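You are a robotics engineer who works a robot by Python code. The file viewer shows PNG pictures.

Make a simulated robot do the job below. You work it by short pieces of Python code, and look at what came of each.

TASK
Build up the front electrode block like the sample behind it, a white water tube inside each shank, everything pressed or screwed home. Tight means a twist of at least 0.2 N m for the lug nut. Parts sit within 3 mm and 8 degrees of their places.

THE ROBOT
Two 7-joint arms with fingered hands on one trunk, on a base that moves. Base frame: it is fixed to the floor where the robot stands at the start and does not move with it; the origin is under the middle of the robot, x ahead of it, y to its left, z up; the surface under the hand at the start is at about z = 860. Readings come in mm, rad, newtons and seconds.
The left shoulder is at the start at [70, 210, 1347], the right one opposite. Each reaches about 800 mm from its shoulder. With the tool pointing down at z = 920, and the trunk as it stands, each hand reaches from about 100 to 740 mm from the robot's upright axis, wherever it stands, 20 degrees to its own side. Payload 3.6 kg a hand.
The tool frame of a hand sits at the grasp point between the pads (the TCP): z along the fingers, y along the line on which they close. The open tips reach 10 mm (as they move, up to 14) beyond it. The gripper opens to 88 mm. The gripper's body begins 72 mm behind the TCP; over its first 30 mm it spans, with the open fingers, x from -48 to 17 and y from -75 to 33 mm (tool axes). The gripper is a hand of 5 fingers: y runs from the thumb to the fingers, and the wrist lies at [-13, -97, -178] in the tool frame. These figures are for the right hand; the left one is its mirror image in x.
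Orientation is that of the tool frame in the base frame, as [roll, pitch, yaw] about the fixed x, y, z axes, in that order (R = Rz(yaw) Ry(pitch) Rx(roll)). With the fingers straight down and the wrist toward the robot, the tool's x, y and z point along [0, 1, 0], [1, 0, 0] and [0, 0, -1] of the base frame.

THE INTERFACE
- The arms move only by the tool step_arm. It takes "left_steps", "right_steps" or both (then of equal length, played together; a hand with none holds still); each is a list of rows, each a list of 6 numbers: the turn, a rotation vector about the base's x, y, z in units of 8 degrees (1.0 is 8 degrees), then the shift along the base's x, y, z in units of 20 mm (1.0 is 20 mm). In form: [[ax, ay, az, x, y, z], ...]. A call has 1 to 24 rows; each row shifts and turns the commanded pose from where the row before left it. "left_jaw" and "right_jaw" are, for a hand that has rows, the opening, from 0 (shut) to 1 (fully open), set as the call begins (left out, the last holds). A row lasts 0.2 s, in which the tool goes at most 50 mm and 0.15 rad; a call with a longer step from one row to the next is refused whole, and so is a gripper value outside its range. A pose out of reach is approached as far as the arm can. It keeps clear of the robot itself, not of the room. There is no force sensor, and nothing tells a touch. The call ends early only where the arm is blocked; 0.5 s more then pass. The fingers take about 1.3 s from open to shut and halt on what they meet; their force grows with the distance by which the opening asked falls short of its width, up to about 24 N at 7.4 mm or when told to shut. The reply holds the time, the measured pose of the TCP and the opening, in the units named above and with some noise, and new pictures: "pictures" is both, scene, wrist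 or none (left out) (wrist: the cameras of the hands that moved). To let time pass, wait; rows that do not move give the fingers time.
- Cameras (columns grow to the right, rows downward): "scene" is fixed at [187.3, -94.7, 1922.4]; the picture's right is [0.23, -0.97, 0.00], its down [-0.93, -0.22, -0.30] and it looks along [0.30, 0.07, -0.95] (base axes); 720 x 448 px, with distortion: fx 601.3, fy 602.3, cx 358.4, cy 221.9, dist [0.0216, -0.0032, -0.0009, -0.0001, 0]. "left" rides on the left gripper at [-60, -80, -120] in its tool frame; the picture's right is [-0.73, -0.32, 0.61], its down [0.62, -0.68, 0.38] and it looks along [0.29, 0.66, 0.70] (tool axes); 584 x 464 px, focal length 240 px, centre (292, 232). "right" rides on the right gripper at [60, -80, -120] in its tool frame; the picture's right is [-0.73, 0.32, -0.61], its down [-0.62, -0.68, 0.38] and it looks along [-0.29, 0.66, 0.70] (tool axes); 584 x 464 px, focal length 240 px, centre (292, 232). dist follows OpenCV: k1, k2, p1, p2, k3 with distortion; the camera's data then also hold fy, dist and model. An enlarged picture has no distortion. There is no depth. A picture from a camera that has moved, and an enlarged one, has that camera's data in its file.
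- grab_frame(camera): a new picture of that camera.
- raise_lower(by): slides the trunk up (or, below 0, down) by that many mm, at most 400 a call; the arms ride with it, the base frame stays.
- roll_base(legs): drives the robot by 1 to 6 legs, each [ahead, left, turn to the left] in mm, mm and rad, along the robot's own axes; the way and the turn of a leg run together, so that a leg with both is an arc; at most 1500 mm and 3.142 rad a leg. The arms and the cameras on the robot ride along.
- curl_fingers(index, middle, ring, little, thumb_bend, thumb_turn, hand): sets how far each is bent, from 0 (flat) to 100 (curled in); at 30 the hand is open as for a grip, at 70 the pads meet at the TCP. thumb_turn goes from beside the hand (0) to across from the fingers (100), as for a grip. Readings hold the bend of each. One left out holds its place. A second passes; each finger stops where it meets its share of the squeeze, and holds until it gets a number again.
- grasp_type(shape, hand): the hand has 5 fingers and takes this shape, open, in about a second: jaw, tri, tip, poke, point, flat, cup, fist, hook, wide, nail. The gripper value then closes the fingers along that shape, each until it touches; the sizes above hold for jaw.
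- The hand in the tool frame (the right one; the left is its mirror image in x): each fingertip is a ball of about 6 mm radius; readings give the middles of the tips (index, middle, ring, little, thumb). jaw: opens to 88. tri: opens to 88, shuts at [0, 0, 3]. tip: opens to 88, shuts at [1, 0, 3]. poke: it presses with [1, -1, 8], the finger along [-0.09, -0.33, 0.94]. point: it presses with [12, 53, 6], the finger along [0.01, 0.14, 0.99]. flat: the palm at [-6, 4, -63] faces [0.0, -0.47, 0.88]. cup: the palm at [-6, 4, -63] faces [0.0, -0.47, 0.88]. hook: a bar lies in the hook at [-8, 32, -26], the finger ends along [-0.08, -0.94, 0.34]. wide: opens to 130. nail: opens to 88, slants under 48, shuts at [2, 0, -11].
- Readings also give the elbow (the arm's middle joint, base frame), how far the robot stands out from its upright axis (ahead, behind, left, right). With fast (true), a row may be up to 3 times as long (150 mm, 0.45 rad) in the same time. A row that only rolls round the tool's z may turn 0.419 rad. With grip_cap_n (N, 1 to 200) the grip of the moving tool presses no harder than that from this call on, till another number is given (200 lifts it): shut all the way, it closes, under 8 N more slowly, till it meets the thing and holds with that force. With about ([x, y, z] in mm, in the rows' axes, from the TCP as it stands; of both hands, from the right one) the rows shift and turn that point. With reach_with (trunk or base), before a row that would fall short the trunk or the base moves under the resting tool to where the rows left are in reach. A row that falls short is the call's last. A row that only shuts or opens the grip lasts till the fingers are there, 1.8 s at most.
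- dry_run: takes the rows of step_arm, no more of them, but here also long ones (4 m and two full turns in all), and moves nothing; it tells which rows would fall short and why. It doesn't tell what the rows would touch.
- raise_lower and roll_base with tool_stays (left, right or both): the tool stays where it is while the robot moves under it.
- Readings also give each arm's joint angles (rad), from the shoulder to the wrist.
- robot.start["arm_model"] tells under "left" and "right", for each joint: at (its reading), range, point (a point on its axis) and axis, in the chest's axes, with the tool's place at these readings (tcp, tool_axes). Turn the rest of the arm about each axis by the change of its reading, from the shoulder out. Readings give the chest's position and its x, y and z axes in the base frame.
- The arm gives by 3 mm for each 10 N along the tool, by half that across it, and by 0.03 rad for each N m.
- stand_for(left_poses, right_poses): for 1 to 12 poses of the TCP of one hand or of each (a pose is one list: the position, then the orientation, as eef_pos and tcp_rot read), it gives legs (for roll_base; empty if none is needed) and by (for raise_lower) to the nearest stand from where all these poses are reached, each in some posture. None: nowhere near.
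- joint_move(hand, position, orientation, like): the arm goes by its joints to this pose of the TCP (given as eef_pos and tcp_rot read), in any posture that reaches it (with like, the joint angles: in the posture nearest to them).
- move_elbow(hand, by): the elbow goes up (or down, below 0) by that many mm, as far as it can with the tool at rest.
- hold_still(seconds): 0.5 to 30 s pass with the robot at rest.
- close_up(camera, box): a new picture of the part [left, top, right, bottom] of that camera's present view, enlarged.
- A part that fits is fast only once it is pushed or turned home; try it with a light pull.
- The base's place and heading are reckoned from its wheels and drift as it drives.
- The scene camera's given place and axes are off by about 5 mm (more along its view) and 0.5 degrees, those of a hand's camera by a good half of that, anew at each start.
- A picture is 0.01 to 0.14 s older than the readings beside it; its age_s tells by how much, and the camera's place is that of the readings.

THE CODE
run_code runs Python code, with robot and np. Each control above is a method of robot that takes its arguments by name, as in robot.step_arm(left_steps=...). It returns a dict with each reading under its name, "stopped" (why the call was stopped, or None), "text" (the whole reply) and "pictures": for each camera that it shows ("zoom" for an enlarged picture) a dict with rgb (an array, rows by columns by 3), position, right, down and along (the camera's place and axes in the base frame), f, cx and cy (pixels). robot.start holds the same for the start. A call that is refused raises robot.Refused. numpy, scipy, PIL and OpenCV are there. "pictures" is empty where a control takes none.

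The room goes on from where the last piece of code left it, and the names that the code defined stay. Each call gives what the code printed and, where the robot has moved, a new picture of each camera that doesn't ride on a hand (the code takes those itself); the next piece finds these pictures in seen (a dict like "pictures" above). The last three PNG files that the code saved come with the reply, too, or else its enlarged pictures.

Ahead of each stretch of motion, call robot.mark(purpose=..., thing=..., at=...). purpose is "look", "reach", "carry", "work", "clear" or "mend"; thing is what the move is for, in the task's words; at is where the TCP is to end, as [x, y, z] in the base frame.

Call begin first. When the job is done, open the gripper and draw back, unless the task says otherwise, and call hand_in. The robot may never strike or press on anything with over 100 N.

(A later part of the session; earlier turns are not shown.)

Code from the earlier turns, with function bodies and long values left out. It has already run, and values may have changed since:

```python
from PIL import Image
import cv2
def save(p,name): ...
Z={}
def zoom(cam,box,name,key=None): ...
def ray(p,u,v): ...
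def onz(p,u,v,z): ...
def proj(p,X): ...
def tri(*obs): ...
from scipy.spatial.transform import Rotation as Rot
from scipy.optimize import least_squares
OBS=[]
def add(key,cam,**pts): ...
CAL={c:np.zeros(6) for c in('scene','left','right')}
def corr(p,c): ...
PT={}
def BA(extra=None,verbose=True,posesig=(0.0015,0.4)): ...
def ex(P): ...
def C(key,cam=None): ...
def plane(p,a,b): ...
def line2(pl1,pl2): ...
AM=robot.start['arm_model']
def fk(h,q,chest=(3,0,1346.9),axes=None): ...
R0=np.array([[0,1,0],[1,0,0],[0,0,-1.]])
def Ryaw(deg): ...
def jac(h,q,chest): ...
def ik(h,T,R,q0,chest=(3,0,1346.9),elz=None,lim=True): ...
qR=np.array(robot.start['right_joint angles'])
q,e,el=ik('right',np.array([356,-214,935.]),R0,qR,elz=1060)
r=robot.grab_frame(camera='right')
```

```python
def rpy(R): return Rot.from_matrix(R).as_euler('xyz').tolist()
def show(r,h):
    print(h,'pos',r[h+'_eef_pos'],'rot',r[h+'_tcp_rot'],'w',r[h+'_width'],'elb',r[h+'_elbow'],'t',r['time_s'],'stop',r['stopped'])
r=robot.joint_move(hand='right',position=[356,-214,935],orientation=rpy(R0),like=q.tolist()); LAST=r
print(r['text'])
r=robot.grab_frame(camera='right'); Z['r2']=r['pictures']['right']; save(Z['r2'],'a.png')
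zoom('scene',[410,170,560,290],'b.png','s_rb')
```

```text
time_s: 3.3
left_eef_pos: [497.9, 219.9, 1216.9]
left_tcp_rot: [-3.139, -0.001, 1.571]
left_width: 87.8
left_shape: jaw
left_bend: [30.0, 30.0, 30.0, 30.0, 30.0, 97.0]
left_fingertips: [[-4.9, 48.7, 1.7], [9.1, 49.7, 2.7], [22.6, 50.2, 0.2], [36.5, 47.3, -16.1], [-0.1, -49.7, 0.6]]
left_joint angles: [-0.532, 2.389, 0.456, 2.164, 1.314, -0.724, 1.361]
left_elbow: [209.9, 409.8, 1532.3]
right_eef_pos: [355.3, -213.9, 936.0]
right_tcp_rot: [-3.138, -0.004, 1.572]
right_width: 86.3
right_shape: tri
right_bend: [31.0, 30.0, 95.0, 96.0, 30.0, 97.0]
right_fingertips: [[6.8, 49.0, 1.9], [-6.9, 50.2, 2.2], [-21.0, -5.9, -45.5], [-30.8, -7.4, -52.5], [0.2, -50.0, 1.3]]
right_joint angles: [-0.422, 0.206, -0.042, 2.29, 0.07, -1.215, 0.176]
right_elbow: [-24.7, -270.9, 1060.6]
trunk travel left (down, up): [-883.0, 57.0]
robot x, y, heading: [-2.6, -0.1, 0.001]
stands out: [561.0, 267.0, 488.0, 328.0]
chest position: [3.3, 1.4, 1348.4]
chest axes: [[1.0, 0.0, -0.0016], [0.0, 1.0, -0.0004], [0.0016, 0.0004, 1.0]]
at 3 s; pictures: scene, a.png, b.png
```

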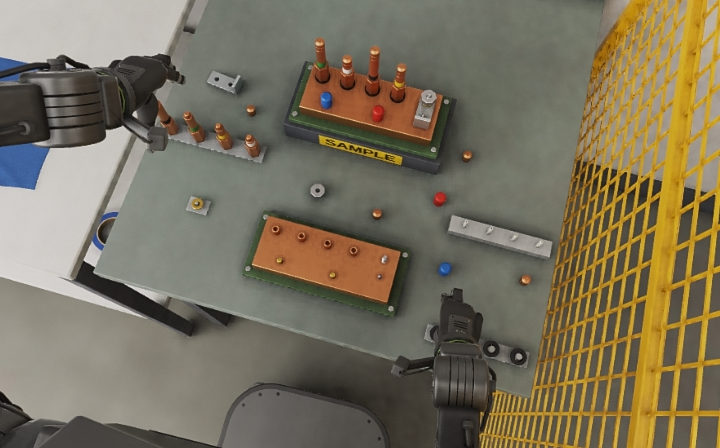

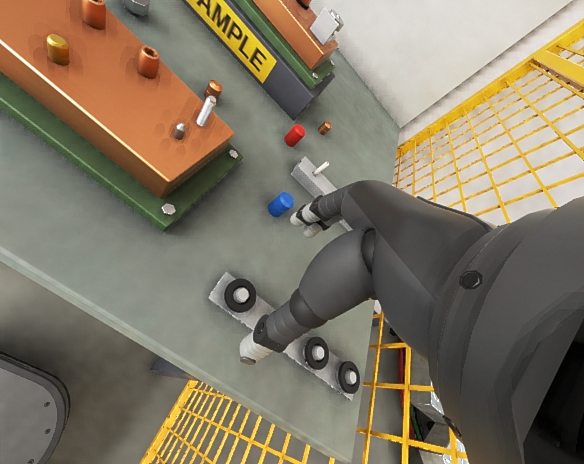

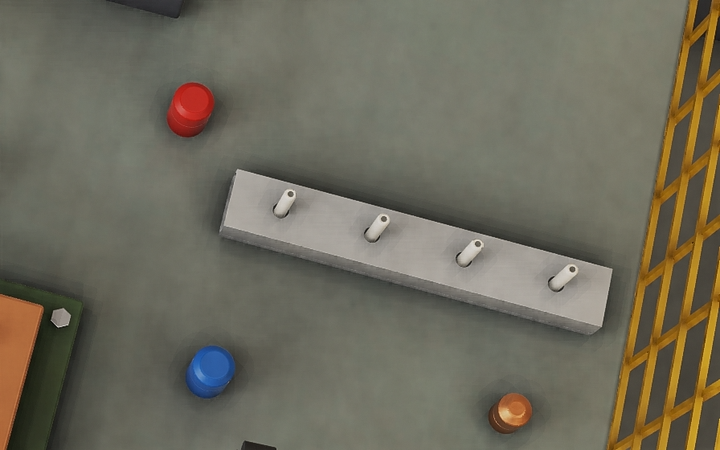

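```python
zoom('right',[195,255,285,335],'a.png','r2_ring')
zoom('right',[130,30,260,150],'b.png','r2_blk')
zoom('right',[255,100,365,230],'c.png','r2_caps')
for i in range(4):
    r=robot.grab_frame(camera='right'); p=r['pictures']['right']; print(r.get('right_eef_pos'),r.get('right_tcp_rot'),p['position'],p['along'].tolist(),r.get('time_s'))
print(r['text'])
```

```text
None None [ 275.8 -155.7 1056. ] [0.6543, -0.2869, -0.6997] None
None None [ 275.8 -155.7 1056. ] [0.6543, -0.2869, -0.6997] None
None None [ 275.8 -155.7 1056. ] [0.6543, -0.2869, -0.6997] None
None None [ 275.8 -155.7 1056. ] [0.6543, -0.2869, -0.6997] None
taken
at 3 s; pictures: a.png, b.png, c.png
```

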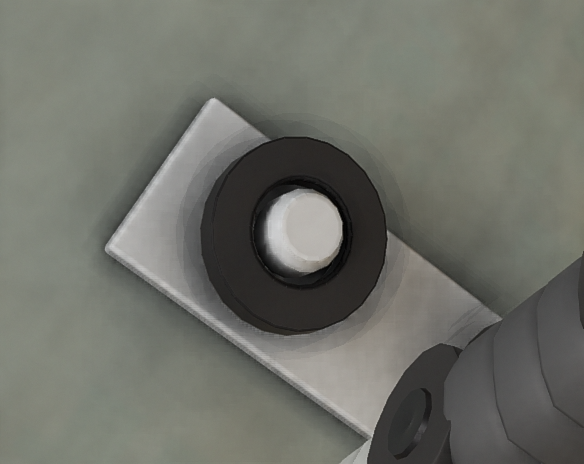

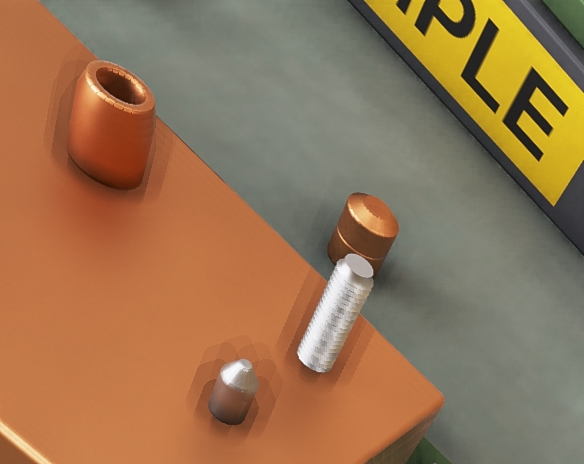

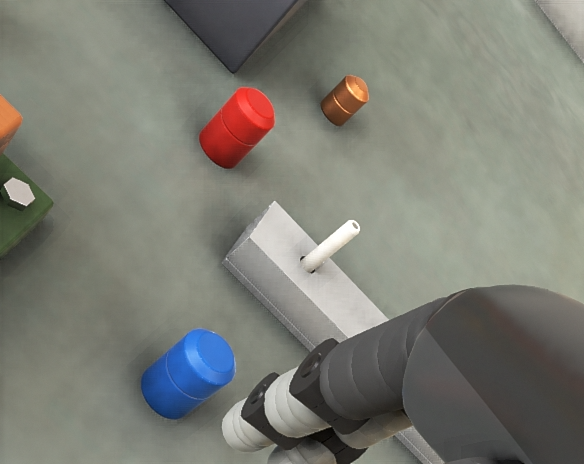

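```python
zoom('right',[20,0,160,100],'a.png','r2_blk2')
zoom('right',[290,320,380,410],'b.png','r2_ring34')
zoom('scene',[340,225,420,320],'c.png','s_b3')
```

```text
at 3 s; pictures: a.png, b.png, c.png
```

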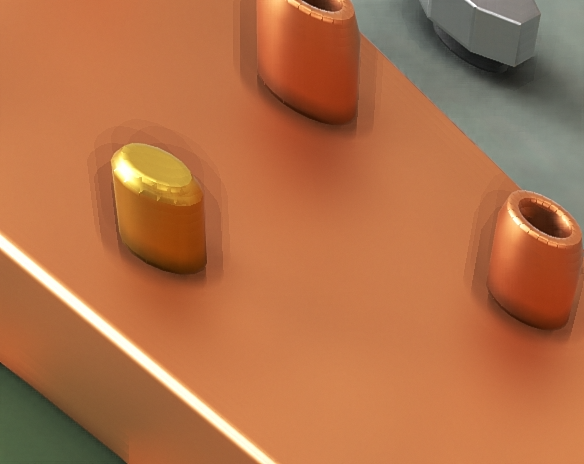

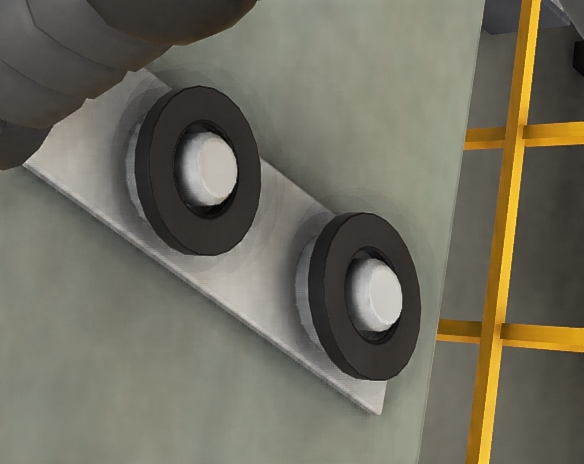

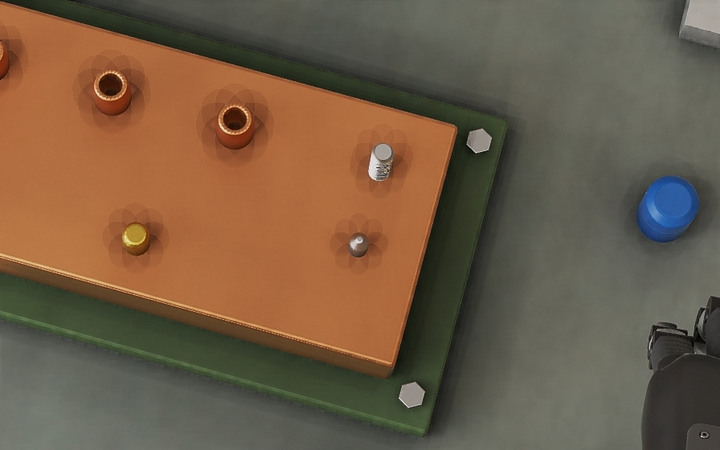

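```python
add('r2_ring','right',rp1=(310,228),rs1=(213,97),rs2=(105,249))
add('s_rings','scene',rp1=(138,160),rs1=(80,107),rs2=(59,194),rp4=(593,288),rs4=(637,355))
add('r2_ring34','right',rp4=(386,295),rs4=(381,415))
add('r2_blk','right',s4=(120,85),stud=(359,266),pin=(245,363),cap2=(374,207),cBR=(444,400))
add('r_blk','right',stud=(387,240),bBR=(519,254),cBR=(508,234))
add('r2_caps','right',red=(256,102),blue=(213,351),t1=(355,226),cap3=(359,84),bBR=(19,191),rk1=(275,201))
add('r_tubes','right',red=(212,43),rk1=(226,116))
add('r2_blk2','right',pR=(158,165),s4=(545,218))
add('s_b3','scene',s3=(111,85),s4=(234,119),stud=(383,152),pin=(359,239),pR=(136,235),bBR=(479,140),bFR=(412,395),blue=(674,199),cBR=(456,126),cFR=(392,366))
add('s_rb','scene',red=(194,99),blue=(213,365),t1=(291,194),t2=(385,219),t3=(478,245),t4=(573,270),cap4=(515,407),rk1=(238,169))
add('r2','right',bFR=(168,209))
def ex(P):
    r=[]
    for grp in (['s1','s2','s4'],['bBL','bFL','bFR','bBR'],['cap1','cap2','cap3','cap4'],['SbBL','SbBR','SbFR'],['t1','t3','t4'],['w1','w2','w3','w4','rs1','rs2','rs4','st1','st2'],['cFL','cFR','cBR'],['red','blue'],['pR','pB'],['rp1','rp4']):
        g=[P[n][2] for n in grp if n in P]; r+=[(a-np.mean(g))/0.3 for a in g]
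    return r
for n in BA(ex): print(n,PT[n])
```

```text
scene [-0.2   0.58 -0.37] [ 5.7  -5.07  0.54]
left [-0.33  0.08 -0.02] [-1.37 -0.43  1.25]
right [-0.12  0.   -0.04] [-1.85  2.31 -2.64]
rms 0.37755612793734544
SbBL [783.24 122.81 917.52]
SbBR [ 772.64 -142.2   917.55]
SbFR [ 671.74 -137.71  917.52]
Sblue [702.79  69.23 968.99]
ScFR [ 676.81 -128.16  941.24]
Sg [ 753.57   90.29 1055.47]
Sk [ 750.58   -4.03 1070.58]
Snut [ 747.05 -107.34  968.82]
Sred [699.29 -26.26 967.38]
Sw [ 752.97   43.18 1024.06]
Sy [ 749.12  -51.29 1038.82]
bBL [489.99 134.62 866.72]
bBR [ 480.07 -130.55  866.74]
bFL [388.96 138.51 866.73]
bFR [ 378.76 -126.67  866.71]
blue [ 471.29 -205.73  879.19]
cBR [ 476.49 -120.67  890.82]
cFL [392.83 128.36 890.8 ]
cFR [ 383.45 -116.49  890.79]
cap1 [695.48 223.36 871.96]
cap2 [544.85 -63.16 871.98]
cap3 [ 699.37 -204.53  871.96]
cap4 [ 486.12 -349.32  871.93]
h1 [747.31 310.67 858.21]
h2 [743.78 281.67 855.46]
lg1 [764.42 324.77 855.59]
lg2 [736.48 328.6  856.96]
nut [562.63  54.8  868.35]
pB [409.14  81.11 906.49]
pR [405.45 -15.17 906.53]
pin [422.65 -94.9  906.63]
red [ 599.66 -170.2   879.14]
rk1 [ 573.04 -199.49  869.95]
rp1 [ 354.16 -215.58  870.51]
rp4 [ 348.88 -358.2   870.56]
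rs1 [ 368.88 -196.36  855.55]
rs2 [ 340.79 -195.17  855.54]
rs4 [ 334.36 -378.18  855.57]
s1 [460.57 102.53 910.52]
s2 [458.79  54.85 910.49]
s4 [454.98 -40.41 910.57]
st1 [630.05 173.49 855.53]
st2 [596.84 174.76 855.54]
stud [453.11 -96.1  920.53]
t1 [ 557.55 -224.21  895.76]
t3 [ 553.66 -315.01  895.7 ]
t4 [ 552.12 -360.71  895.66]
tg [618.79 305.7  950.57]
tw [613.55 194.21 922.45]
ty [613.75 248.21 941.86]
w1 [499.12 284.26 855.54]
w2 [497.86 244.32 855.53]
w3 [470.25 245.36 855.53]
w4 [471.83 285.06 855.54]
wpeg [485.19 265.08 866.44]
at 3 s; pictures: none, as the robot has not moved
```

```python
from scipy import ndimage as ndi
def projN(p,X):
    X=np.atleast_2d(X)-p['position']; w=X@p['along']
    return np.stack([p['f']*(X@p['right'])/w+p['cx'],p['f']*(X@p['down'])/w+p['cy']],1)
def circ(c,r,n=72,axis=None):
    a=np.linspace(0,2*np.pi,n,endpoint=False)
    if axis is None: e1,e2=np.array([1.,0,0]),np.array([0,1.,0])
    else:
        ax=np.array(axis,float)/np.linalg.norm(axis); e1=np.cross([0,1,0],ax); e1/=np.linalg.norm(e1); e2=np.cross(ax,e1)
    return np.array(c,float)+r*(np.outer(np.cos(a),e1)+np.outer(np.sin(a),e2))
def overlay(p,name,circles=(),lines=(),pts=(),scale=1.5,dots=True):
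    im=cv2.resize(np.ascontiguousarray(p['rgb']).astype(np.uint8),None,fx=scale,fy=scale,interpolation=cv2.INTER_CUBIC)
    cols=[(0,255,0),(0,255,255),(255,0,255),(255,255,0),(255,255,255),(0,128,255)]
    for i,c in enumerate(circles):
        for u in projN(p,circ(*c[:2],n=36,axis=c[2] if len(c)>2 else None)): cv2.circle(im,tuple((u*scale*16-8).astype(int)),18,cols[i%6],-1,cv2.LINE_AA,4)
    for i,l in enumerate(lines):
        cv2.polylines(im,[(projN(p,np.array(l,float))*scale*16-8).astype(np.int32)],False,cols[i%6],1,cv2.LINE_AA,4)
    for X in pts:
        u=projN(p,np.array(X,float))[0]*scale; cv2.drawMarker(im,tuple(u.astype(int)),(255,0,0),cv2.MARKER_CROSS,12,1)
    Image.fromarray(im).save(name)
def fitc(p,uvs,z,r=None):
    P=np.array([onz(p,u,v,z)[:2] for u,v in uvs])
    c0=P.mean(0)
    if r is None:
        s=least_squares(lambda x:np.linalg.norm(P-x[:2],axis=1)-x[2],[*c0,10]); return s.x,np.abs(s.fun).max()
    s=least_squares(lambda x:np.linalg.norm(P-x[:2],axis=1)-r,c0); return s.x,np.abs(s.fun).max()
for z in (864,866,868):
    print(z,fitc(C('r2_ring'),[(303,137),(386,235),(300,330),(214,225),(360,163),(362,302),(238,297)],z),
      fitc(C('s_rings'),[(137,116),(184,162),(137,208),(91,162)],z),
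      fitc(C('r2_ring34'),[(362,212),(421,305),(378,380),(325,285)],z),fitc(C('s_rings'),[(590,243),(637,290),(590,335),(544,290)],z))
overlay(C('r2_ring'),'a.png',circles=[((354.2,-215.6,866),14.6),((354.2,-215.6,862),14.6),((354.2,-215.6,866),8.3)])
overlay(C('r2_ring34'),'b.png',circles=[((348.9,-358.2,866),14.6),((348.9,-358.2,862),14.6),((348.9,-358.2,855.5),11)])
s4=PT['s4']
overlay(C('r2_blk'),'c.png',circles=[(s4,7),((s4[0],s4[1],892),8),(s4,4.5),((*PT['stud'][:2],892),4),((*PT['pin'][:2],892),4)])
```

```text
864 (array([ 356.  , -217.11,   14.14]), np.float64(0.25770262282896894)) (array([ 355.03, -216.02,   14.29]), np.float64(0.15150634502938232)) (array([ 350.42, -362.21,   14.19]), np.float64(0.11812813318238113)) (array([ 349.56, -358.97,   14.11]), np.float64(0.2265161242959266))
866 (array([ 355.12, -216.47,   14.  ]), np.float64(0.25501612533578744)) (array([ 354.73, -215.8 ,   14.27]), np.float64(0.1512203290996208)) (array([ 349.6 , -360.05,   14.05]), np.float64(0.11689667147646965)) (array([ 349.26, -358.48,   14.08]), np.float64(0.22608850384074763))
868 (array([ 354.25, -215.82,   13.85]), np.float64(0.25232962781827517)) (array([ 354.42, -215.58,   14.24]), np.float64(0.1509343132952612)) (array([ 348.78, -357.89,   13.9 ]), np.float64(0.11566520973410022)) (array([ 348.97, -357.99,   14.05]), np.float64(0.22566088344762392))
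at 3 s; pictures: a.png, b.png, c.png
```

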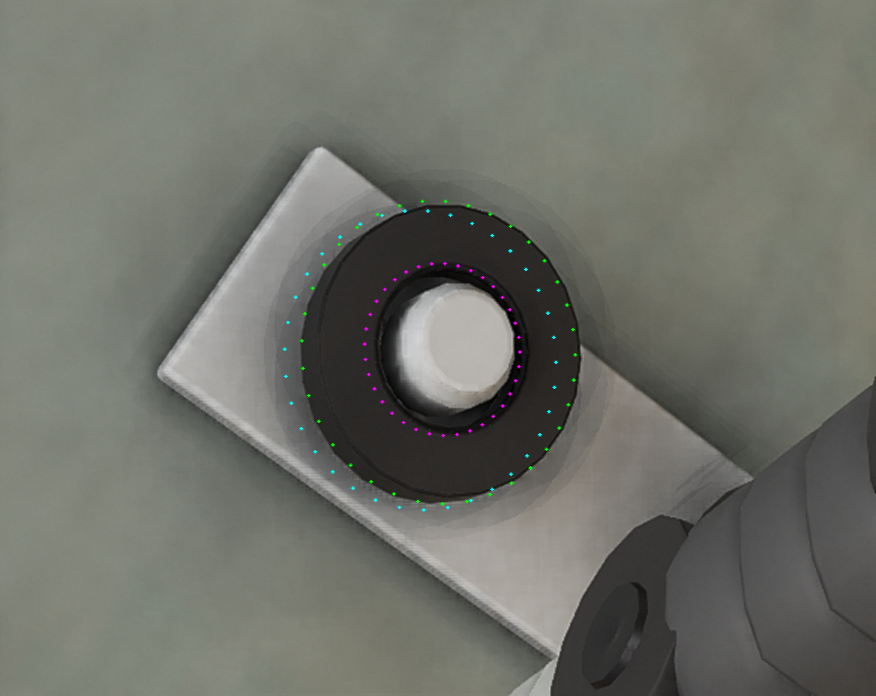

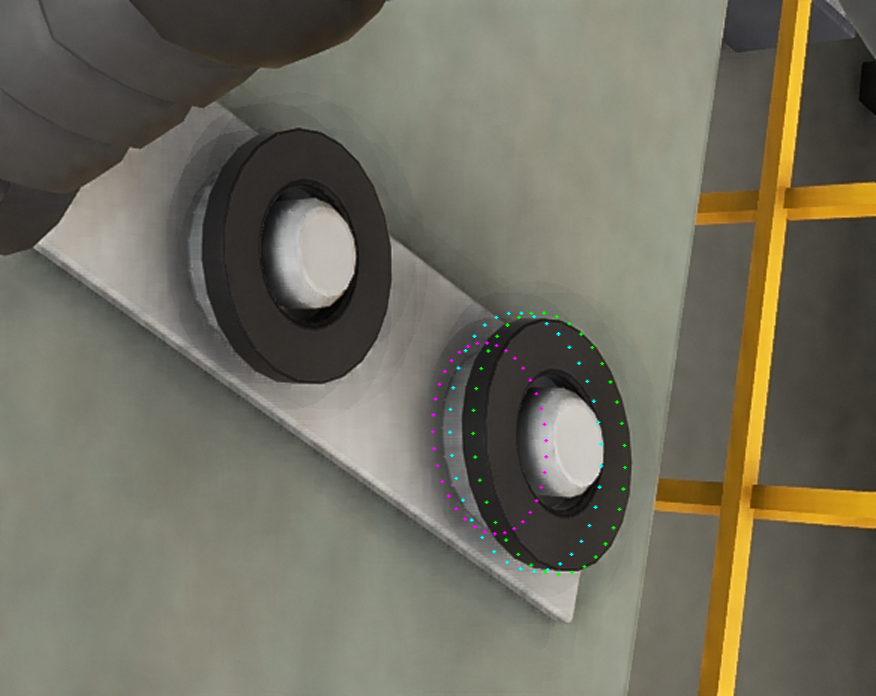

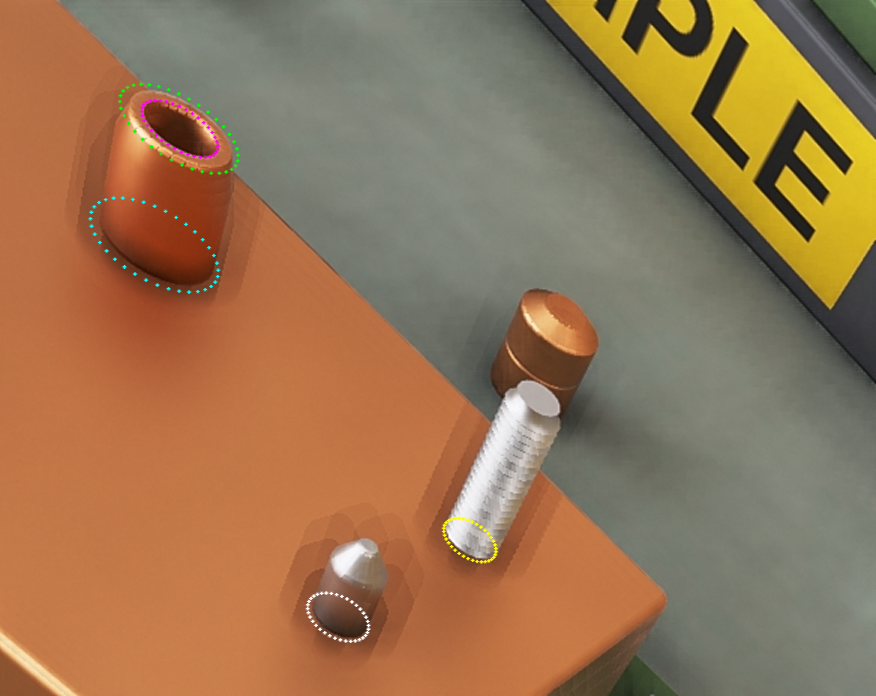

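```python
CMD={'right':[np.array([356,-214,935.]),R0.copy()],'left':[np.array(robot.start['left_eef_pos']),R0.copy()]}
def meas(r,h): return np.array(r[h+'_eef_pos']),Rot.from_euler('xyz',r[h+'_tcp_rot']).as_matrix()
def rows_to(h,wps,v=35,w=0.12,vend=None,smooth=True,n=None):
    """wps: list of pos or (pos,R). Rows along the polyline with eased speed; v mm/row, w rad/row."""
    P=[CMD[h][0]];Rs=[CMD[h][1]]
    for x in wps:
        if isinstance(x,tuple) and len(x)==2: P.append(np.array(x[0],float));Rs.append(x[1])
        else: P.append(np.array(x,float));Rs.append(Rs[-1])
    L=[0]
    for i in range(1,len(P)):
        L.append(L[-1]+max(np.linalg.norm(P[i]-P[i-1])/v,np.linalg.norm(Rot.from_matrix(Rs[i]@Rs[i-1].T).as_rotvec())/w,1e-6))
    tot=L[-1]
    if n is None: n=max(1,int(np.ceil(tot+(1.0 if smooth and tot>1.2 else 0)-1e-6)))
    wt=np.ones(n)
    if smooth and n>=3: wt[0]=0.6; wt[-1]=0.4
    S=np.cumsum(wt)/wt.sum()*tot
    out=[];p,R=P[0],Rs[0]
    for s in S:
        i=min(max(np.searchsorted(L,s-1e-9),1),len(L)-1); a=(s-L[i-1])/(L[i]-L[i-1])
        p2=P[i-1]+a*(P[i]-P[i-1]); R2=Rot.from_rotvec(a*Rot.from_matrix(Rs[i]@Rs[i-1].T).as_rotvec()).as_matrix()@Rs[i-1]
        out.append([*(np.degrees(Rot.from_matrix(R2@R.T).as_rotvec())/8),*((p2-p)/20)]); p,R=p2,R2
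    CMD[h]=[p,R]
    return [[float(a) for a in row] for row in out]
def play(h,rows,jaw=None,cap=None,quiet=False,**kw):
    global LAST
    for i in range(0,len(rows),24):
        a={h+'_steps':rows[i:i+24]}
        if jaw is not None and i==0: a[h+'_jaw']=jaw
        if cap is not None and i==0: a['grip_cap_n']=cap
        r=robot.step_arm(**a,**kw); LAST=r
        if r['stopped']: print('STOPPED',r['stopped']); break
    p,R=meas(r,h)
    if not quiet: print(h,'cmd',CMD[h][0],'meas',p,'err',p-CMD[h][0],'rot err',np.degrees(Rot.from_matrix(R@CMD[h][1].T).as_rotvec()),'w',r[h+'_width'],'elb',r[h+'_elbow'],'t',r['time_s'])
    return r
def go(h,*wps,jaw=None,cap=None,v=35,w=0.12,n=None,quiet=False,**kw):
    return play(h,rows_to(h,list(wps),v=v,w=w,n=n),jaw,cap,quiet,**kw)
def grip(h,jaw,cap=None):
    r=play(h,[[0]*6],jaw,cap); print('  tips',r[h+'_fingertips']); return r
def look(h,X,half=25,name='a.png',key=None):
    """zoom of camera h centred on base point X, half-width in mm"""
    p=corr(robot.grab_frame(camera=h)['pictures'][h],CAL[h]); u=proj(p,X); d=(np.array(X)-p['position'])@p['along']
    H,W=p['rgb'].shape[:2]; s=max(half*p['f']/d,W/14); t=s*H/W
    l=min(max(u[0]-s,0),W-2*s); tp=min(max(u[1]-t,0),H-2*t)
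    z=zoom(h,[int(l),int(tp),int(l+2*s),int(tp+2*t)],name,key)
    return corr(z,CAL[h])
r=go('right',(353.7,-215.6,890),jaw=0.5,v=15)
print(r['right_fingertips'])
p=look('right',(354,-215,878),45,key='r3')
T,R=meas(r,'right'); tips=[T+R@np.array(t) for t in r['right_fingertips']]
overlay(p,'a.png',circles=[((354.3,-215.7,868),14)]+[(t,6,t-p['position']) for t in (tips[0],tips[1],tips[4])])
```

```text
right cmd [ 353.7 -215.6  890. ] meas [ 353.2 -217.4  889.9] err [-0.5 -1.8 -0.1] rot err [0.23 0.21 0.07] w 42.8 elb [-33.8, -273.8, 1064.1] t 4.8
[[7.1, 28.1, 2.6], [-7.5, 28.1, 3.9], [-21.0, -5.9, -45.5], [-30.8, -7.4, -52.5], [-0.3, -27.6, 1.5]]
at 5 s; pictures: scene, a.png
```

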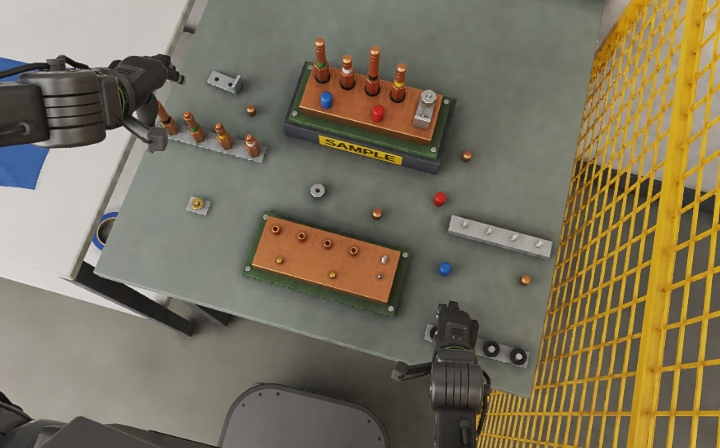

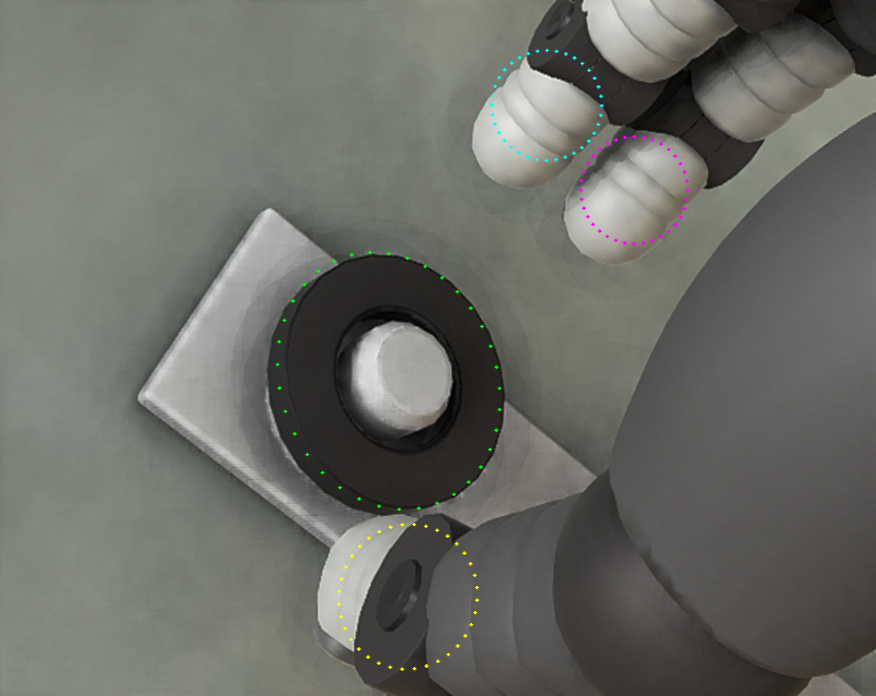

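```python
def tipsW(r,h):
    T,R=meas(r,h); return [T+R@np.array(t) for t in r[h+'_fingertips']]
tr=tipsW(LAST,'right'); tl=tipsW(LAST,'left')
look('right',(tr[0]+tr[1])/2,22,key='rt1'); p=Z['rt1']
overlay(p,'a.png',circles=[(t,6,t-p['position']) for t in tr[:2]])
look('left',(tl[0]+tl[1])/2,26,key='lt1'); p=Z['lt1']
overlay(p,'b.png',circles=[(t,6,t-p['position']) for t in tl[:3]])
look('right',tr[4],22,key='rt2'); p=Z['rt2']
overlay(p,'c.png',circles=[(t,6,t-p['position']) for t in tr[4:]])
T,R=meas(LAST,'right'); print(R.T@(p['position']-T), R.T@p['along'])
```

```text
[  57.97  -79.86 -119.38] [-0.29  0.66  0.7 ]
at 5 s; pictures: b.png, a.png, c.png
```

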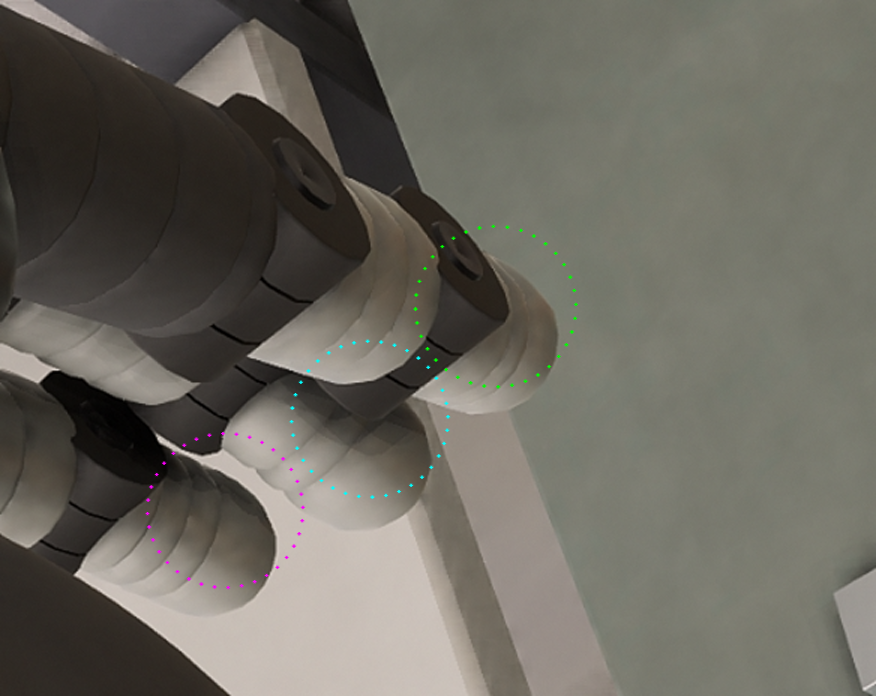

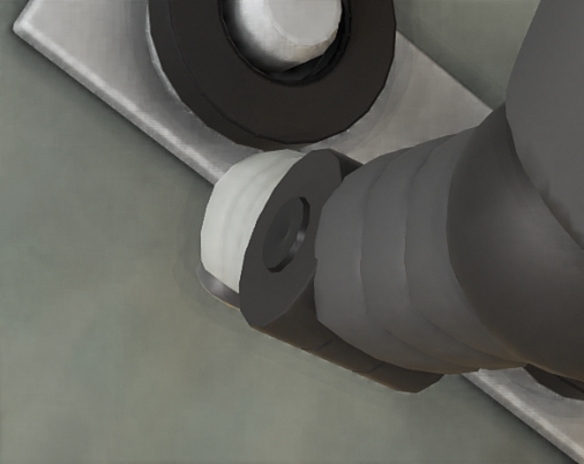

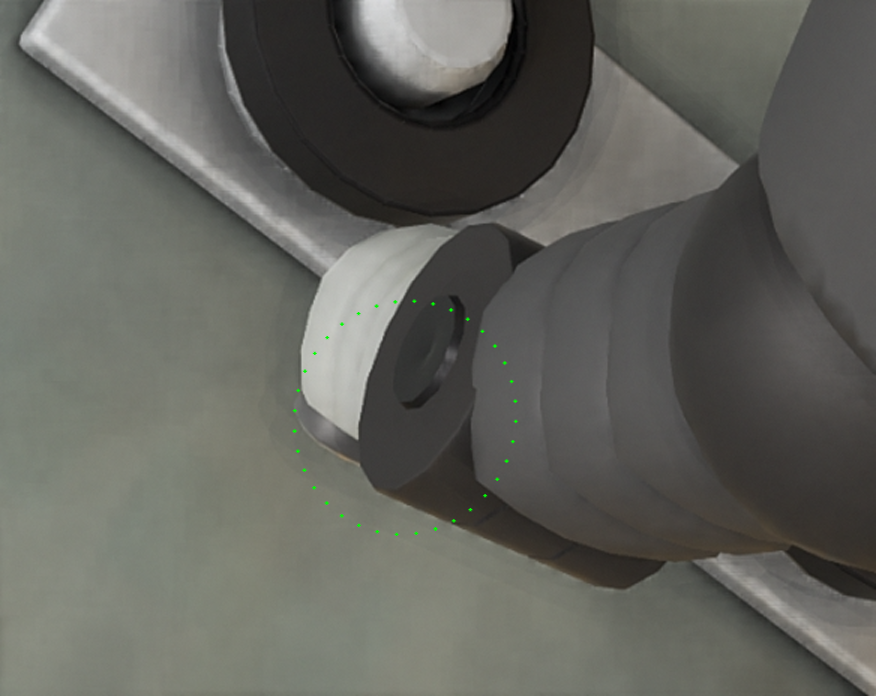

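```python
def Mof(p):
    M=np.array([p['right'],p['down'],p['along']],float).T; U,_,Vt=np.linalg.svd(M); return U@Vt
for key,h,rr in (('pr0','right',robot.start),('pl0','left',robot.start),('rt1','right',LAST),('lt1','left',LAST)):
    p=Z[key];T,R=meas(rr,h); print(key,p['position'],R.T@(p['position']-T)); print(np.round(R.T@Mof(p),4).T.tolist())
    Tq,Rq,_=fk(h,rr[h+'_joint angles'],(0,0,0)); A=np.array(rr['chest axes']).T; Tq=A@Tq+rr['chest position']; print('  fk',Tq,'read',T)
Mn={'right':Mof({'right':[-.7254,.3227,-.6079],'down':[-.6239,-.6813,.3829],'along':[-.2906,.6571,.6955]})}
Mn['left']=np.diag([-1,1,1.])@Mn['right']@np.diag([-1,1,1.])
On={'right':np.array([60,-80,-120.]),'left':np.array([-60,-80,-120.])}
def toolof(p,h):
    R=Mof(p)@Mn[h].T; return np.array(p['position'])-R@On[h],R
def tips_p(p,h,r):
    T,R=toolof(p,h); return [T+R@np.array(t) for t in r[h+'_fingertips']]
p=Z['rt1']; print(toolof(p,'right')[0]); overlay(p,'a.png',circles=[(t,6,t-p['position']) for t in tips_p(p,'right',LAST)[:2]])
p=Z['lt1']; print(toolof(p,'left')[0]); overlay(p,'b.png',circles=[(t,6,t-p['position']) for t in tips_p(p,'left',LAST)[:3]])
p=Z['rt2']; overlay(p,'c.png',circles=[(t,6,t-p['position']) for t in tips_p(p,'right',LAST)[4:]])
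```

```text
pr0 [ 418.3  -93.  1102.9] [  59.84  -79.22 -118.35]
[[-0.7252, 0.3229, -0.6081], [-0.6245, -0.6805, 0.3833], [-0.2901, 0.6577, 0.6952]]
  fk [ 494.94 -153.82  984.8 ] read [ 497.4 -152.9  984.5]
pl0 [ 416.7  160.6 1337.7] [ -61.36  -79.33 -120.56]
[[-0.7258, -0.324, 0.6068], [0.6246, -0.6801, 0.3839], [0.2884, 0.6576, 0.696]]
  fk [ 493.2   219.37 1218.87] read [ 495.7  222.1 1217. ]
rt1 [ 273.7 -160.  1009.8] [  57.97  -79.86 -119.38]
[[-0.7262, 0.3227, -0.607], [-0.6231, -0.682, 0.3829], [-0.2904, 0.6563, 0.6964]]
  fk [ 351.54 -216.97  890.03] read [ 353.2 -217.4  889.9]
lt1 [ 417.1  160.9 1338.1] [ -58.96  -80.83 -120.95]
[[-0.726, -0.3246, 0.6062], [0.6244, -0.6805, 0.3834], [0.2881, 0.6569, 0.6968]]
  fk [ 494.59  220.87 1218.62] read [ 497.6  220.  1217. ]
[ 353.2  -219.37  889.15]
[ 496.76  220.66 1217.76]
at 5 s; pictures: a.png, b.png, c.png
```

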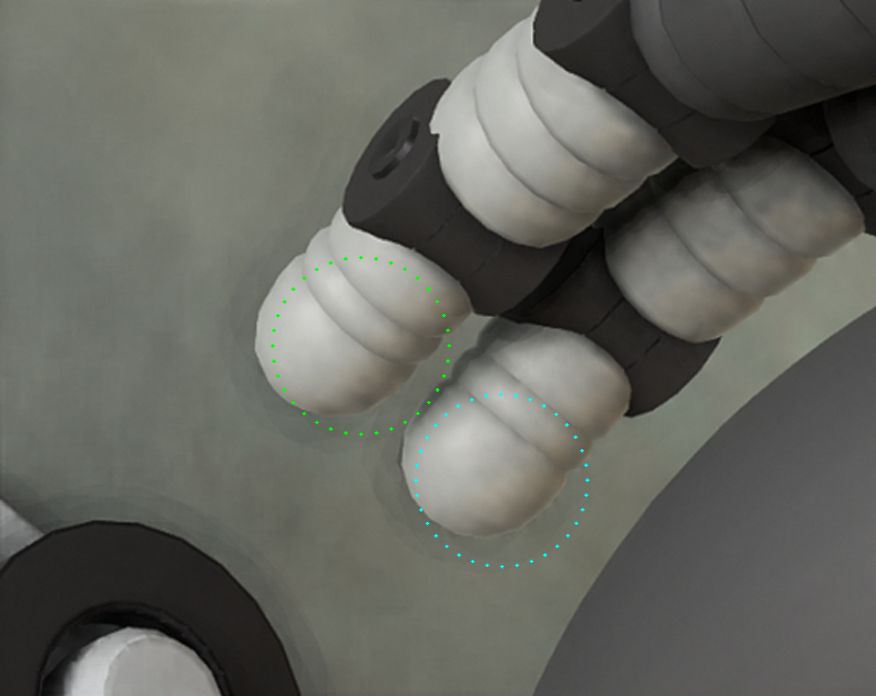

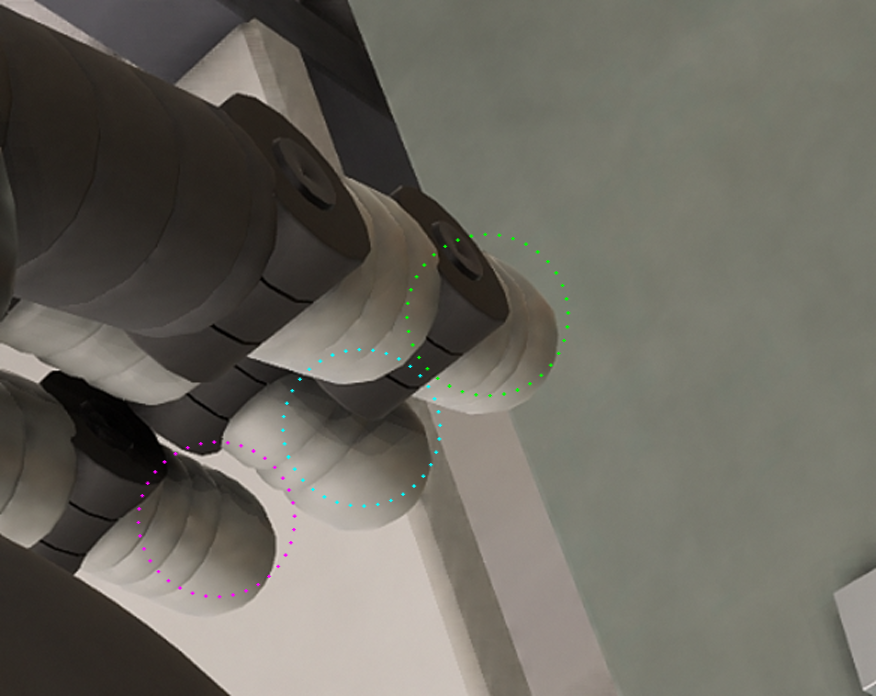

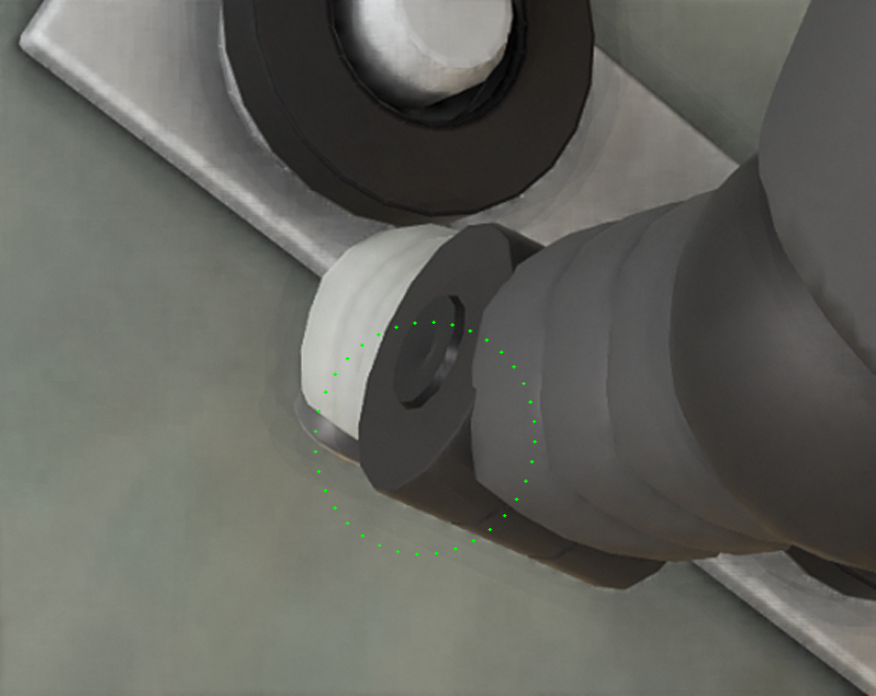

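```python
FIX=[]
def addfix(key,h,X,uv,sig=0.7): FIX.append((key,h,np.array(X),np.array(uv,float),sig))
tp=tips_p(Z['rt1'],'right',LAST); addfix('rt1','right',tp[0],(339/1.5,330/1.5)); addfix('rt1','right',tp[1],(483/1.5,456/1.5))
tp=tips_p(Z['rt2'],'right',LAST); addfix('rt2','right',tp[4],(410/1.5,385/1.5),2)
tp=tips_p(Z['lt1'],'left',LAST); addfix('lt1','left',tp[0],(485/1.5,338/1.5)); addfix('lt1','left',tp[1],(358/1.5,455/1.5)); addfix('lt1','left',tp[2],(203/1.5,540/1.5))
GROUPS=[['s1','s2','s3','s4'],['bBL','bFL','bFR','bBR'],['cap1','cap2','cap3','cap4'],['SbBL','SbBR','SbFR','SbFL'],['t1','t2','t3','t4'],['w1','w2','w3','w4','rs1','rs2','rs4','st1','st2'],['cFL','cFR','cBR'],['red','blue'],['pR','pB'],['rp1','rp2','rp3','rp4'],['h1','h2','lg1','lg2']]
def BA(verbose=True):
    names=sorted({o[2] for o in OBS})
    names=[n for n in names if len({tuple(np.round(Z[o[0]]['position'],-1)) for o in OBS if o[2]==n})>1]
    obs=[o for o in OBS if o[2] in names]
    cams=['scene','left','right']
    X0=[tri(*[(corr(Z[o[0]],CAL[o[1]]),o[3],o[4]) for o in obs if o[2]==n])[0] for n in names]
    x0=np.concatenate([CAL[c] for c in cams]+X0)
    sig={'scene':[.0087]*3+[5,5,8],'left':[.005]*3+[3,3,4],'right':[.005]*3+[3,3,4]}
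    keys=sorted({(o[0],o[1]) for o in obs}|{(o[0],o[1]) for o in FIX})
    slim={k:{a:b for a,b in Z[k].items() if a!='rgb'} for k,c in keys}
    def f(x):
        Cc={c:x[6*i:6*i+6] for i,c in enumerate(cams)}
        P={n:x[18+3*i:21+3*i] for i,n in enumerate(names)}
        Q={k:corr(slim[k],Cc[c]) for k,c in keys}
        r=[]
        for k,c,n,u,v in obs:
            s=np.hypot(1.2,Z[k]['f']*(0.0001 if c=='scene' else 0.0008))
            r.append((proj(Q[k],P[n])-[u,v])/s)
        for k,c,X,uv,sg in FIX:
            r.append((proj(Q[k],X)-uv)*((X-Q[k]['position'])@Q[k]['along'])/Q[k]['f']/sg)
        r=list(np.concatenate(r))
        for c in cams: r+=list(Cc[c]/sig[c])
        for grp in GROUPS:
            g=[P[n][2] for n in grp if n in P]; r+=[(a-np.mean(g))/0.2 for a in g]
        return np.array(r)
    s=least_squares(f,x0,loss='soft_l1',f_scale=2,x_scale=np.concatenate([[.001]*3+[1]*3]*3+[np.ones(3*len(names))]),max_nfev=25)
    x=s.x
    for i,c in enumerate(cams): CAL[c]=x[6*i:6*i+6]
    for i,n in enumerate(names): PT[n]=x[18+3*i:21+3*i]
    rr=f(x); r=rr[:2*len(obs)].reshape(-1,2)
    if verbose:
        for c in cams: print(c,np.degrees(CAL[c][:3]),CAL[c][3:])
        print('rms',np.sqrt((r**2).mean()),'fix',rr[2*len(obs):2*len(obs)+2*len(FIX)])
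        for o,e in zip(obs,r):
            if np.linalg.norm(e)>2.5: print('bad',o,e)
    return names
add('r3','right',rp1=(413/1.5,374/1.5),rs1=(268/1.5,208/1.5),rs2=(138/1.5,398/1.5))
for n in BA(): print(n,PT[n],end='; ')
```

```text
scene [-0.23  0.8  -0.39] [ 4.99 -7.89  1.62]
left [-0.16  0.15 -0.19] [-0.46 -2.43  3.02]
right [-0.18  0.3  -0.13] [ 0.27  1.23 -0.48]
rms 0.5623496760977238 fix [ 0.49 -1.    0.1  -0.13 -0.08  0.49  0.1   0.14 -0.06 -0.27  0.76  0.49]
bad ('pr0', 'right', 'cFR', 73, 439) [2.24 1.45]
SbBL [785.43 119.76 918.81]; SbBR [ 775.26 -145.    918.85]; SbFR [ 674.49 -140.3   918.81]; Sblue [705.73  66.51 969.15]; ScFR [ 679.61 -130.79  942.24]; Sg [ 756.49   87.83 1055.48]; Sk [ 753.32   -6.39 1071.04]; Snut [ 749.73 -109.94  969.91]; Sred [702.09 -28.91 968.03]; Sw [ 755.81   40.64 1024.38]; Sy [ 751.74  -53.68 1039.63]; bBL [493.08 131.56 867.18]; bBR [ 483.31 -133.28  867.2 ]; bFL [392.25 135.51 867.19]; bFR [ 381.95 -129.31  867.17]; blue [ 474.26 -208.31  880.25]; cBR [ 479.68 -123.29  891.27]; cFL [396.07 125.48 891.25]; cFR [ 386.64 -119.08  891.24]; cap1 [698.03 219.83 872.86]; cap2 [547.85 -66.03 872.83]; cap3 [ 702.56 -207.59  872.89]; cap4 [ 489.12 -352.2   872.86]; h1 [751.57 308.06 855.67]; h2 [746.59 278.12 855.67]; lg1 [767.22 321.14 855.67]; lg2 [740.04 325.51 855.67]; nut [565.86  51.74 868.49]; pB [412.33  78.37 906.5 ]; pR [408.67 -17.74 906.51]; pin [425.86 -97.37 906.87]; red [ 602.57 -172.93  880.22]; rk1 [ 575.98 -202.26  871.14]; rp1 [ 356.93 -218.14  871.99]; rp4 [ 351.77 -360.64  872.01]; rs1 [ 371.74 -199.05  857.21]; rs2 [ 343.77 -197.72  857.21]; rs4 [ 337.26 -380.59  857.19]; s1 [463.7   99.73 910.67]; s2 [461.94  52.12 910.66]; s4 [458.2  -42.95 910.7 ]; st1 [632.47 170.02 857.17]; st2 [599.35 171.29 857.18]; stud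 [456.3  -98.54 920.82]; t1 [ 560.21 -226.79  897.3 ]; t3 [ 556.47 -317.56  897.28]; t4 [ 554.93 -363.28  897.26]; tg [623.08 303.77 947.4 ]; tw [616.56 191.23 922.35]; ty [617.12 245.5  940.78]; w1 [501.89 280.37 857.18]; w2 [500.64 240.63 857.18]; w3 [473.16 241.67 857.18]; w4 [474.72 281.17 857.18]; wpeg [488.14 261.51 867.39];
at 5 s; pictures: none, as the robot has not moved
```

```python
def now(h):
    p=robot.grab_frame(camera=h)['pictures'][h]; return toolof(p,h)
def sync(h):
    T,R=now(h); print('sync',h,'actual',T,'off',T-CMD[h][0],'rot',np.degrees(Rot.from_matrix(R@CMD[h][1].T).as_rotvec())); CMD[h]=[T,R]
def st(h):
    T,R=now(h); print('  actual',T,'off',T-CMD[h][0],'rot',np.degrees(Rot.from_matrix(R@CMD[h][1].T).as_rotvec())); return T,R
sync('right')
r=go('right',((356.4,-218.2,870.2),R0),v=12); st('right')
p=look('right',(357,-218,868),38,key='r4')
overlay(p,'a.png',circles=[((357,-218.2,869.5),14)]+[(t,5.5,t-p['position']) for t in tips_p(Z['r4'],'right',r)[:2]])
```

```text
sync right actual [ 353.2  -219.37  889.15] off [-0.5  -3.77 -0.85] rot [0.28 0.25 0.03]
right cmd [ 356.4 -218.2  870.2] meas [ 354.4 -214.6  872.1] err [-2.   3.6  1.9] rot err [-0.23 -0.26  0.13] w 43.4 elb [-29.9, -270.4, 1062.7] t 5.9
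  actual [ 355.71 -214.85  870.78] off [-0.69  3.35  0.58] rot [-0.17 -0.29  0.01]
at 6 s; pictures: scene, a.png
```

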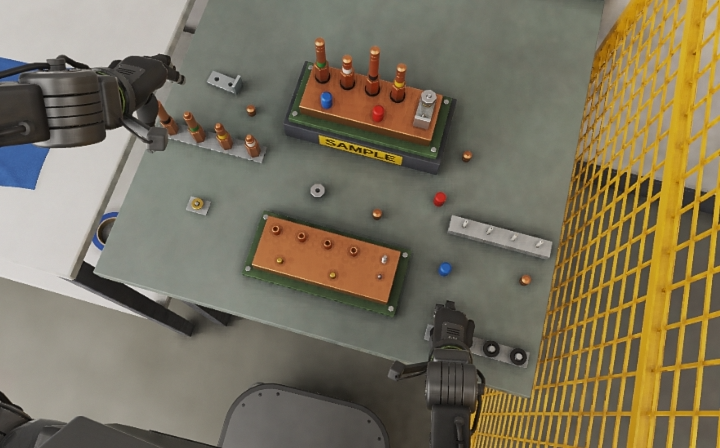

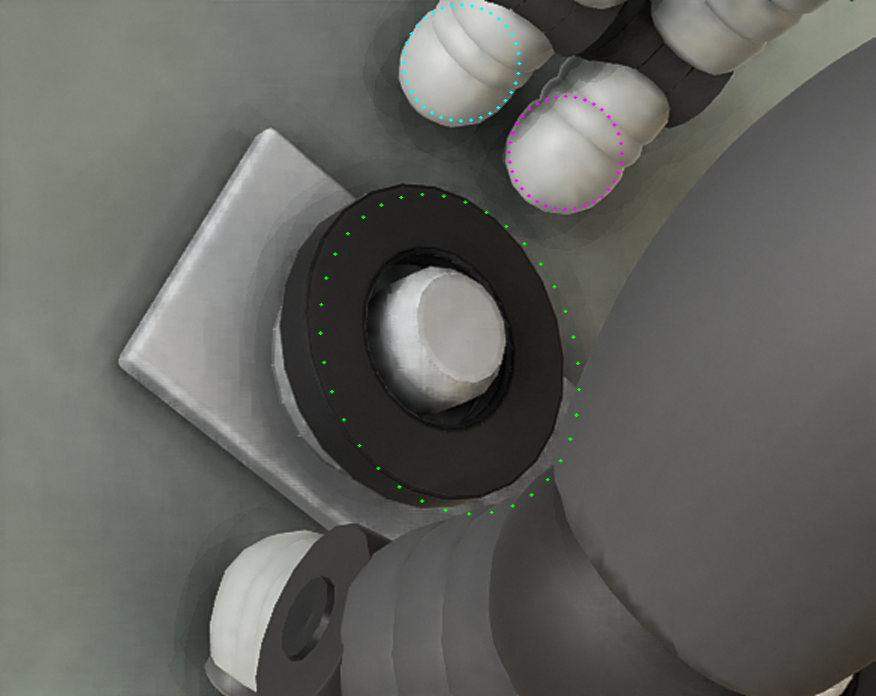

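```python
def totool(key,h,X):
    T,R=toolof(Z[key],h); return R.T@(np.array(X)-T)
def shiftfit(p,pairs,rot=False):
    """camera shift so that known points match pixels; returns shifted picture"""
    def mk(x):
        q=dict(p); q['position']=p['position']+x[:3]
        if rot:
            Rr=Rot.from_rotvec(x[3:]/1000).as_matrix()
            for k in('right','down','along'): q[k]=Rr@p[k]
        return q
    def f(x):
        q=mk(x); e=np.concatenate([(proj(q,PT[n] if isinstance(n,str) else n)-uv)/1.5 for n,uv in pairs.items()])
        return np.concatenate([e,x[:3]/1.5,x[3:]/2])
    s=least_squares(f,np.zeros(6 if rot else 3)); print('cam shift',s.x,'res',s.fun[:2*len(pairs)]*1.5); return mk(s.x),s.x[:3]
q,sh=shiftfit(p,{'rp1':np.array([461,327])/1.5,'rs1':np.array([270,127])/1.5,'rs2':np.array([118,361])/1.5})
pts=np.array([(410,184),(563,380),(450,498),(308,300),(490,213),(335,215),(535,462),(345,430)])/1.5
for z in (868,869.5,871): 
    c,e=fitc(p,pts,z); print(z,c,e,totool('r4','right',[c[0],c[1],z]))
```

```text
cam shift [-0.02 -1.75 -0.36] res [-0.22  1.24 -1.62 -0.69  1.78 -0.44]
868 [ 358.2  -217.12   13.99] 0.2515673624847157 [-2.26  2.47  2.8 ]
869.5 [ 357.16 -216.36   13.82] 0.24847995969556713 [-1.51  1.45  1.29]
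871 [ 356.13 -215.6    13.65] 0.24539255687989403 [-0.75  0.42 -0.21]
at 6 s; pictures: none, as the robot has not moved
```

```python
def rel(h,d,n=1,**kw): return go(h,CMD[h][0]+np.array(d,float),n=n,**kw)
CMD['right']=[np.array([356.9,-214.4,871.05]),CMD['right'][1]]
rel('right',(0.6,-1.3,-0.3))
r=grip('right',0,cap=10)
p=look('right',(357,-216,868),38,key='r5',name='a.png')
robot.mark(purpose='carry',thing='black seal ring 1',at=[463,100,900])
r=rel('right',(0,0,24),n=3); st('right'); print(r['right_fingertips'])
p=look('right',CMD['right'][0],38,key='r6',name='b.png')
```

```text
right cmd [ 357.5  -215.7   870.75] meas [ 356.3 -215.9  871.2] err [-1.2  -0.2   0.45] rot err [-0.23 -0.26  0.13] w 43.4 elb [-32.8, -270.4, 1063.8] t 6.6
right cmd [ 357.5  -215.7   870.75] meas [ 357.8 -215.1  872.4] err [0.3  0.6  1.65] rot err [-0.29 -0.38  0.07] w 19.2 elb [-32.8, -270.4, 1063.8] t 8.2
  tips [[6.7, 11.7, 2.8], [-7.4, 10.6, 4.4], [-21.0, -5.9, -45.5], [-30.8, -7.4, -52.5], [0.1, -20.5, 1.3]]
right cmd [ 357.5  -215.7   894.75] meas [ 358.5 -216.8  895.7] err [ 1.   -1.1   0.95] rot err [-0.23 -0.38  0.07] w 1.7 elb [-33.6, -270.6, 1064.4] t 9.4
  actual [ 357.36 -217.59  893.3 ] off [-0.14 -1.89 -1.45] rot [-0.17 -0.3   0.12]
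[[7.9, 4.6, 3.2], [-8.2, 3.2, 3.1], [-20.9, -6.1, -47.2], [-31.1, -8.1, -50.9], [0.5, -9.0, 2.8]]
at 9 s; pictures: scene, a.png, b.png
```

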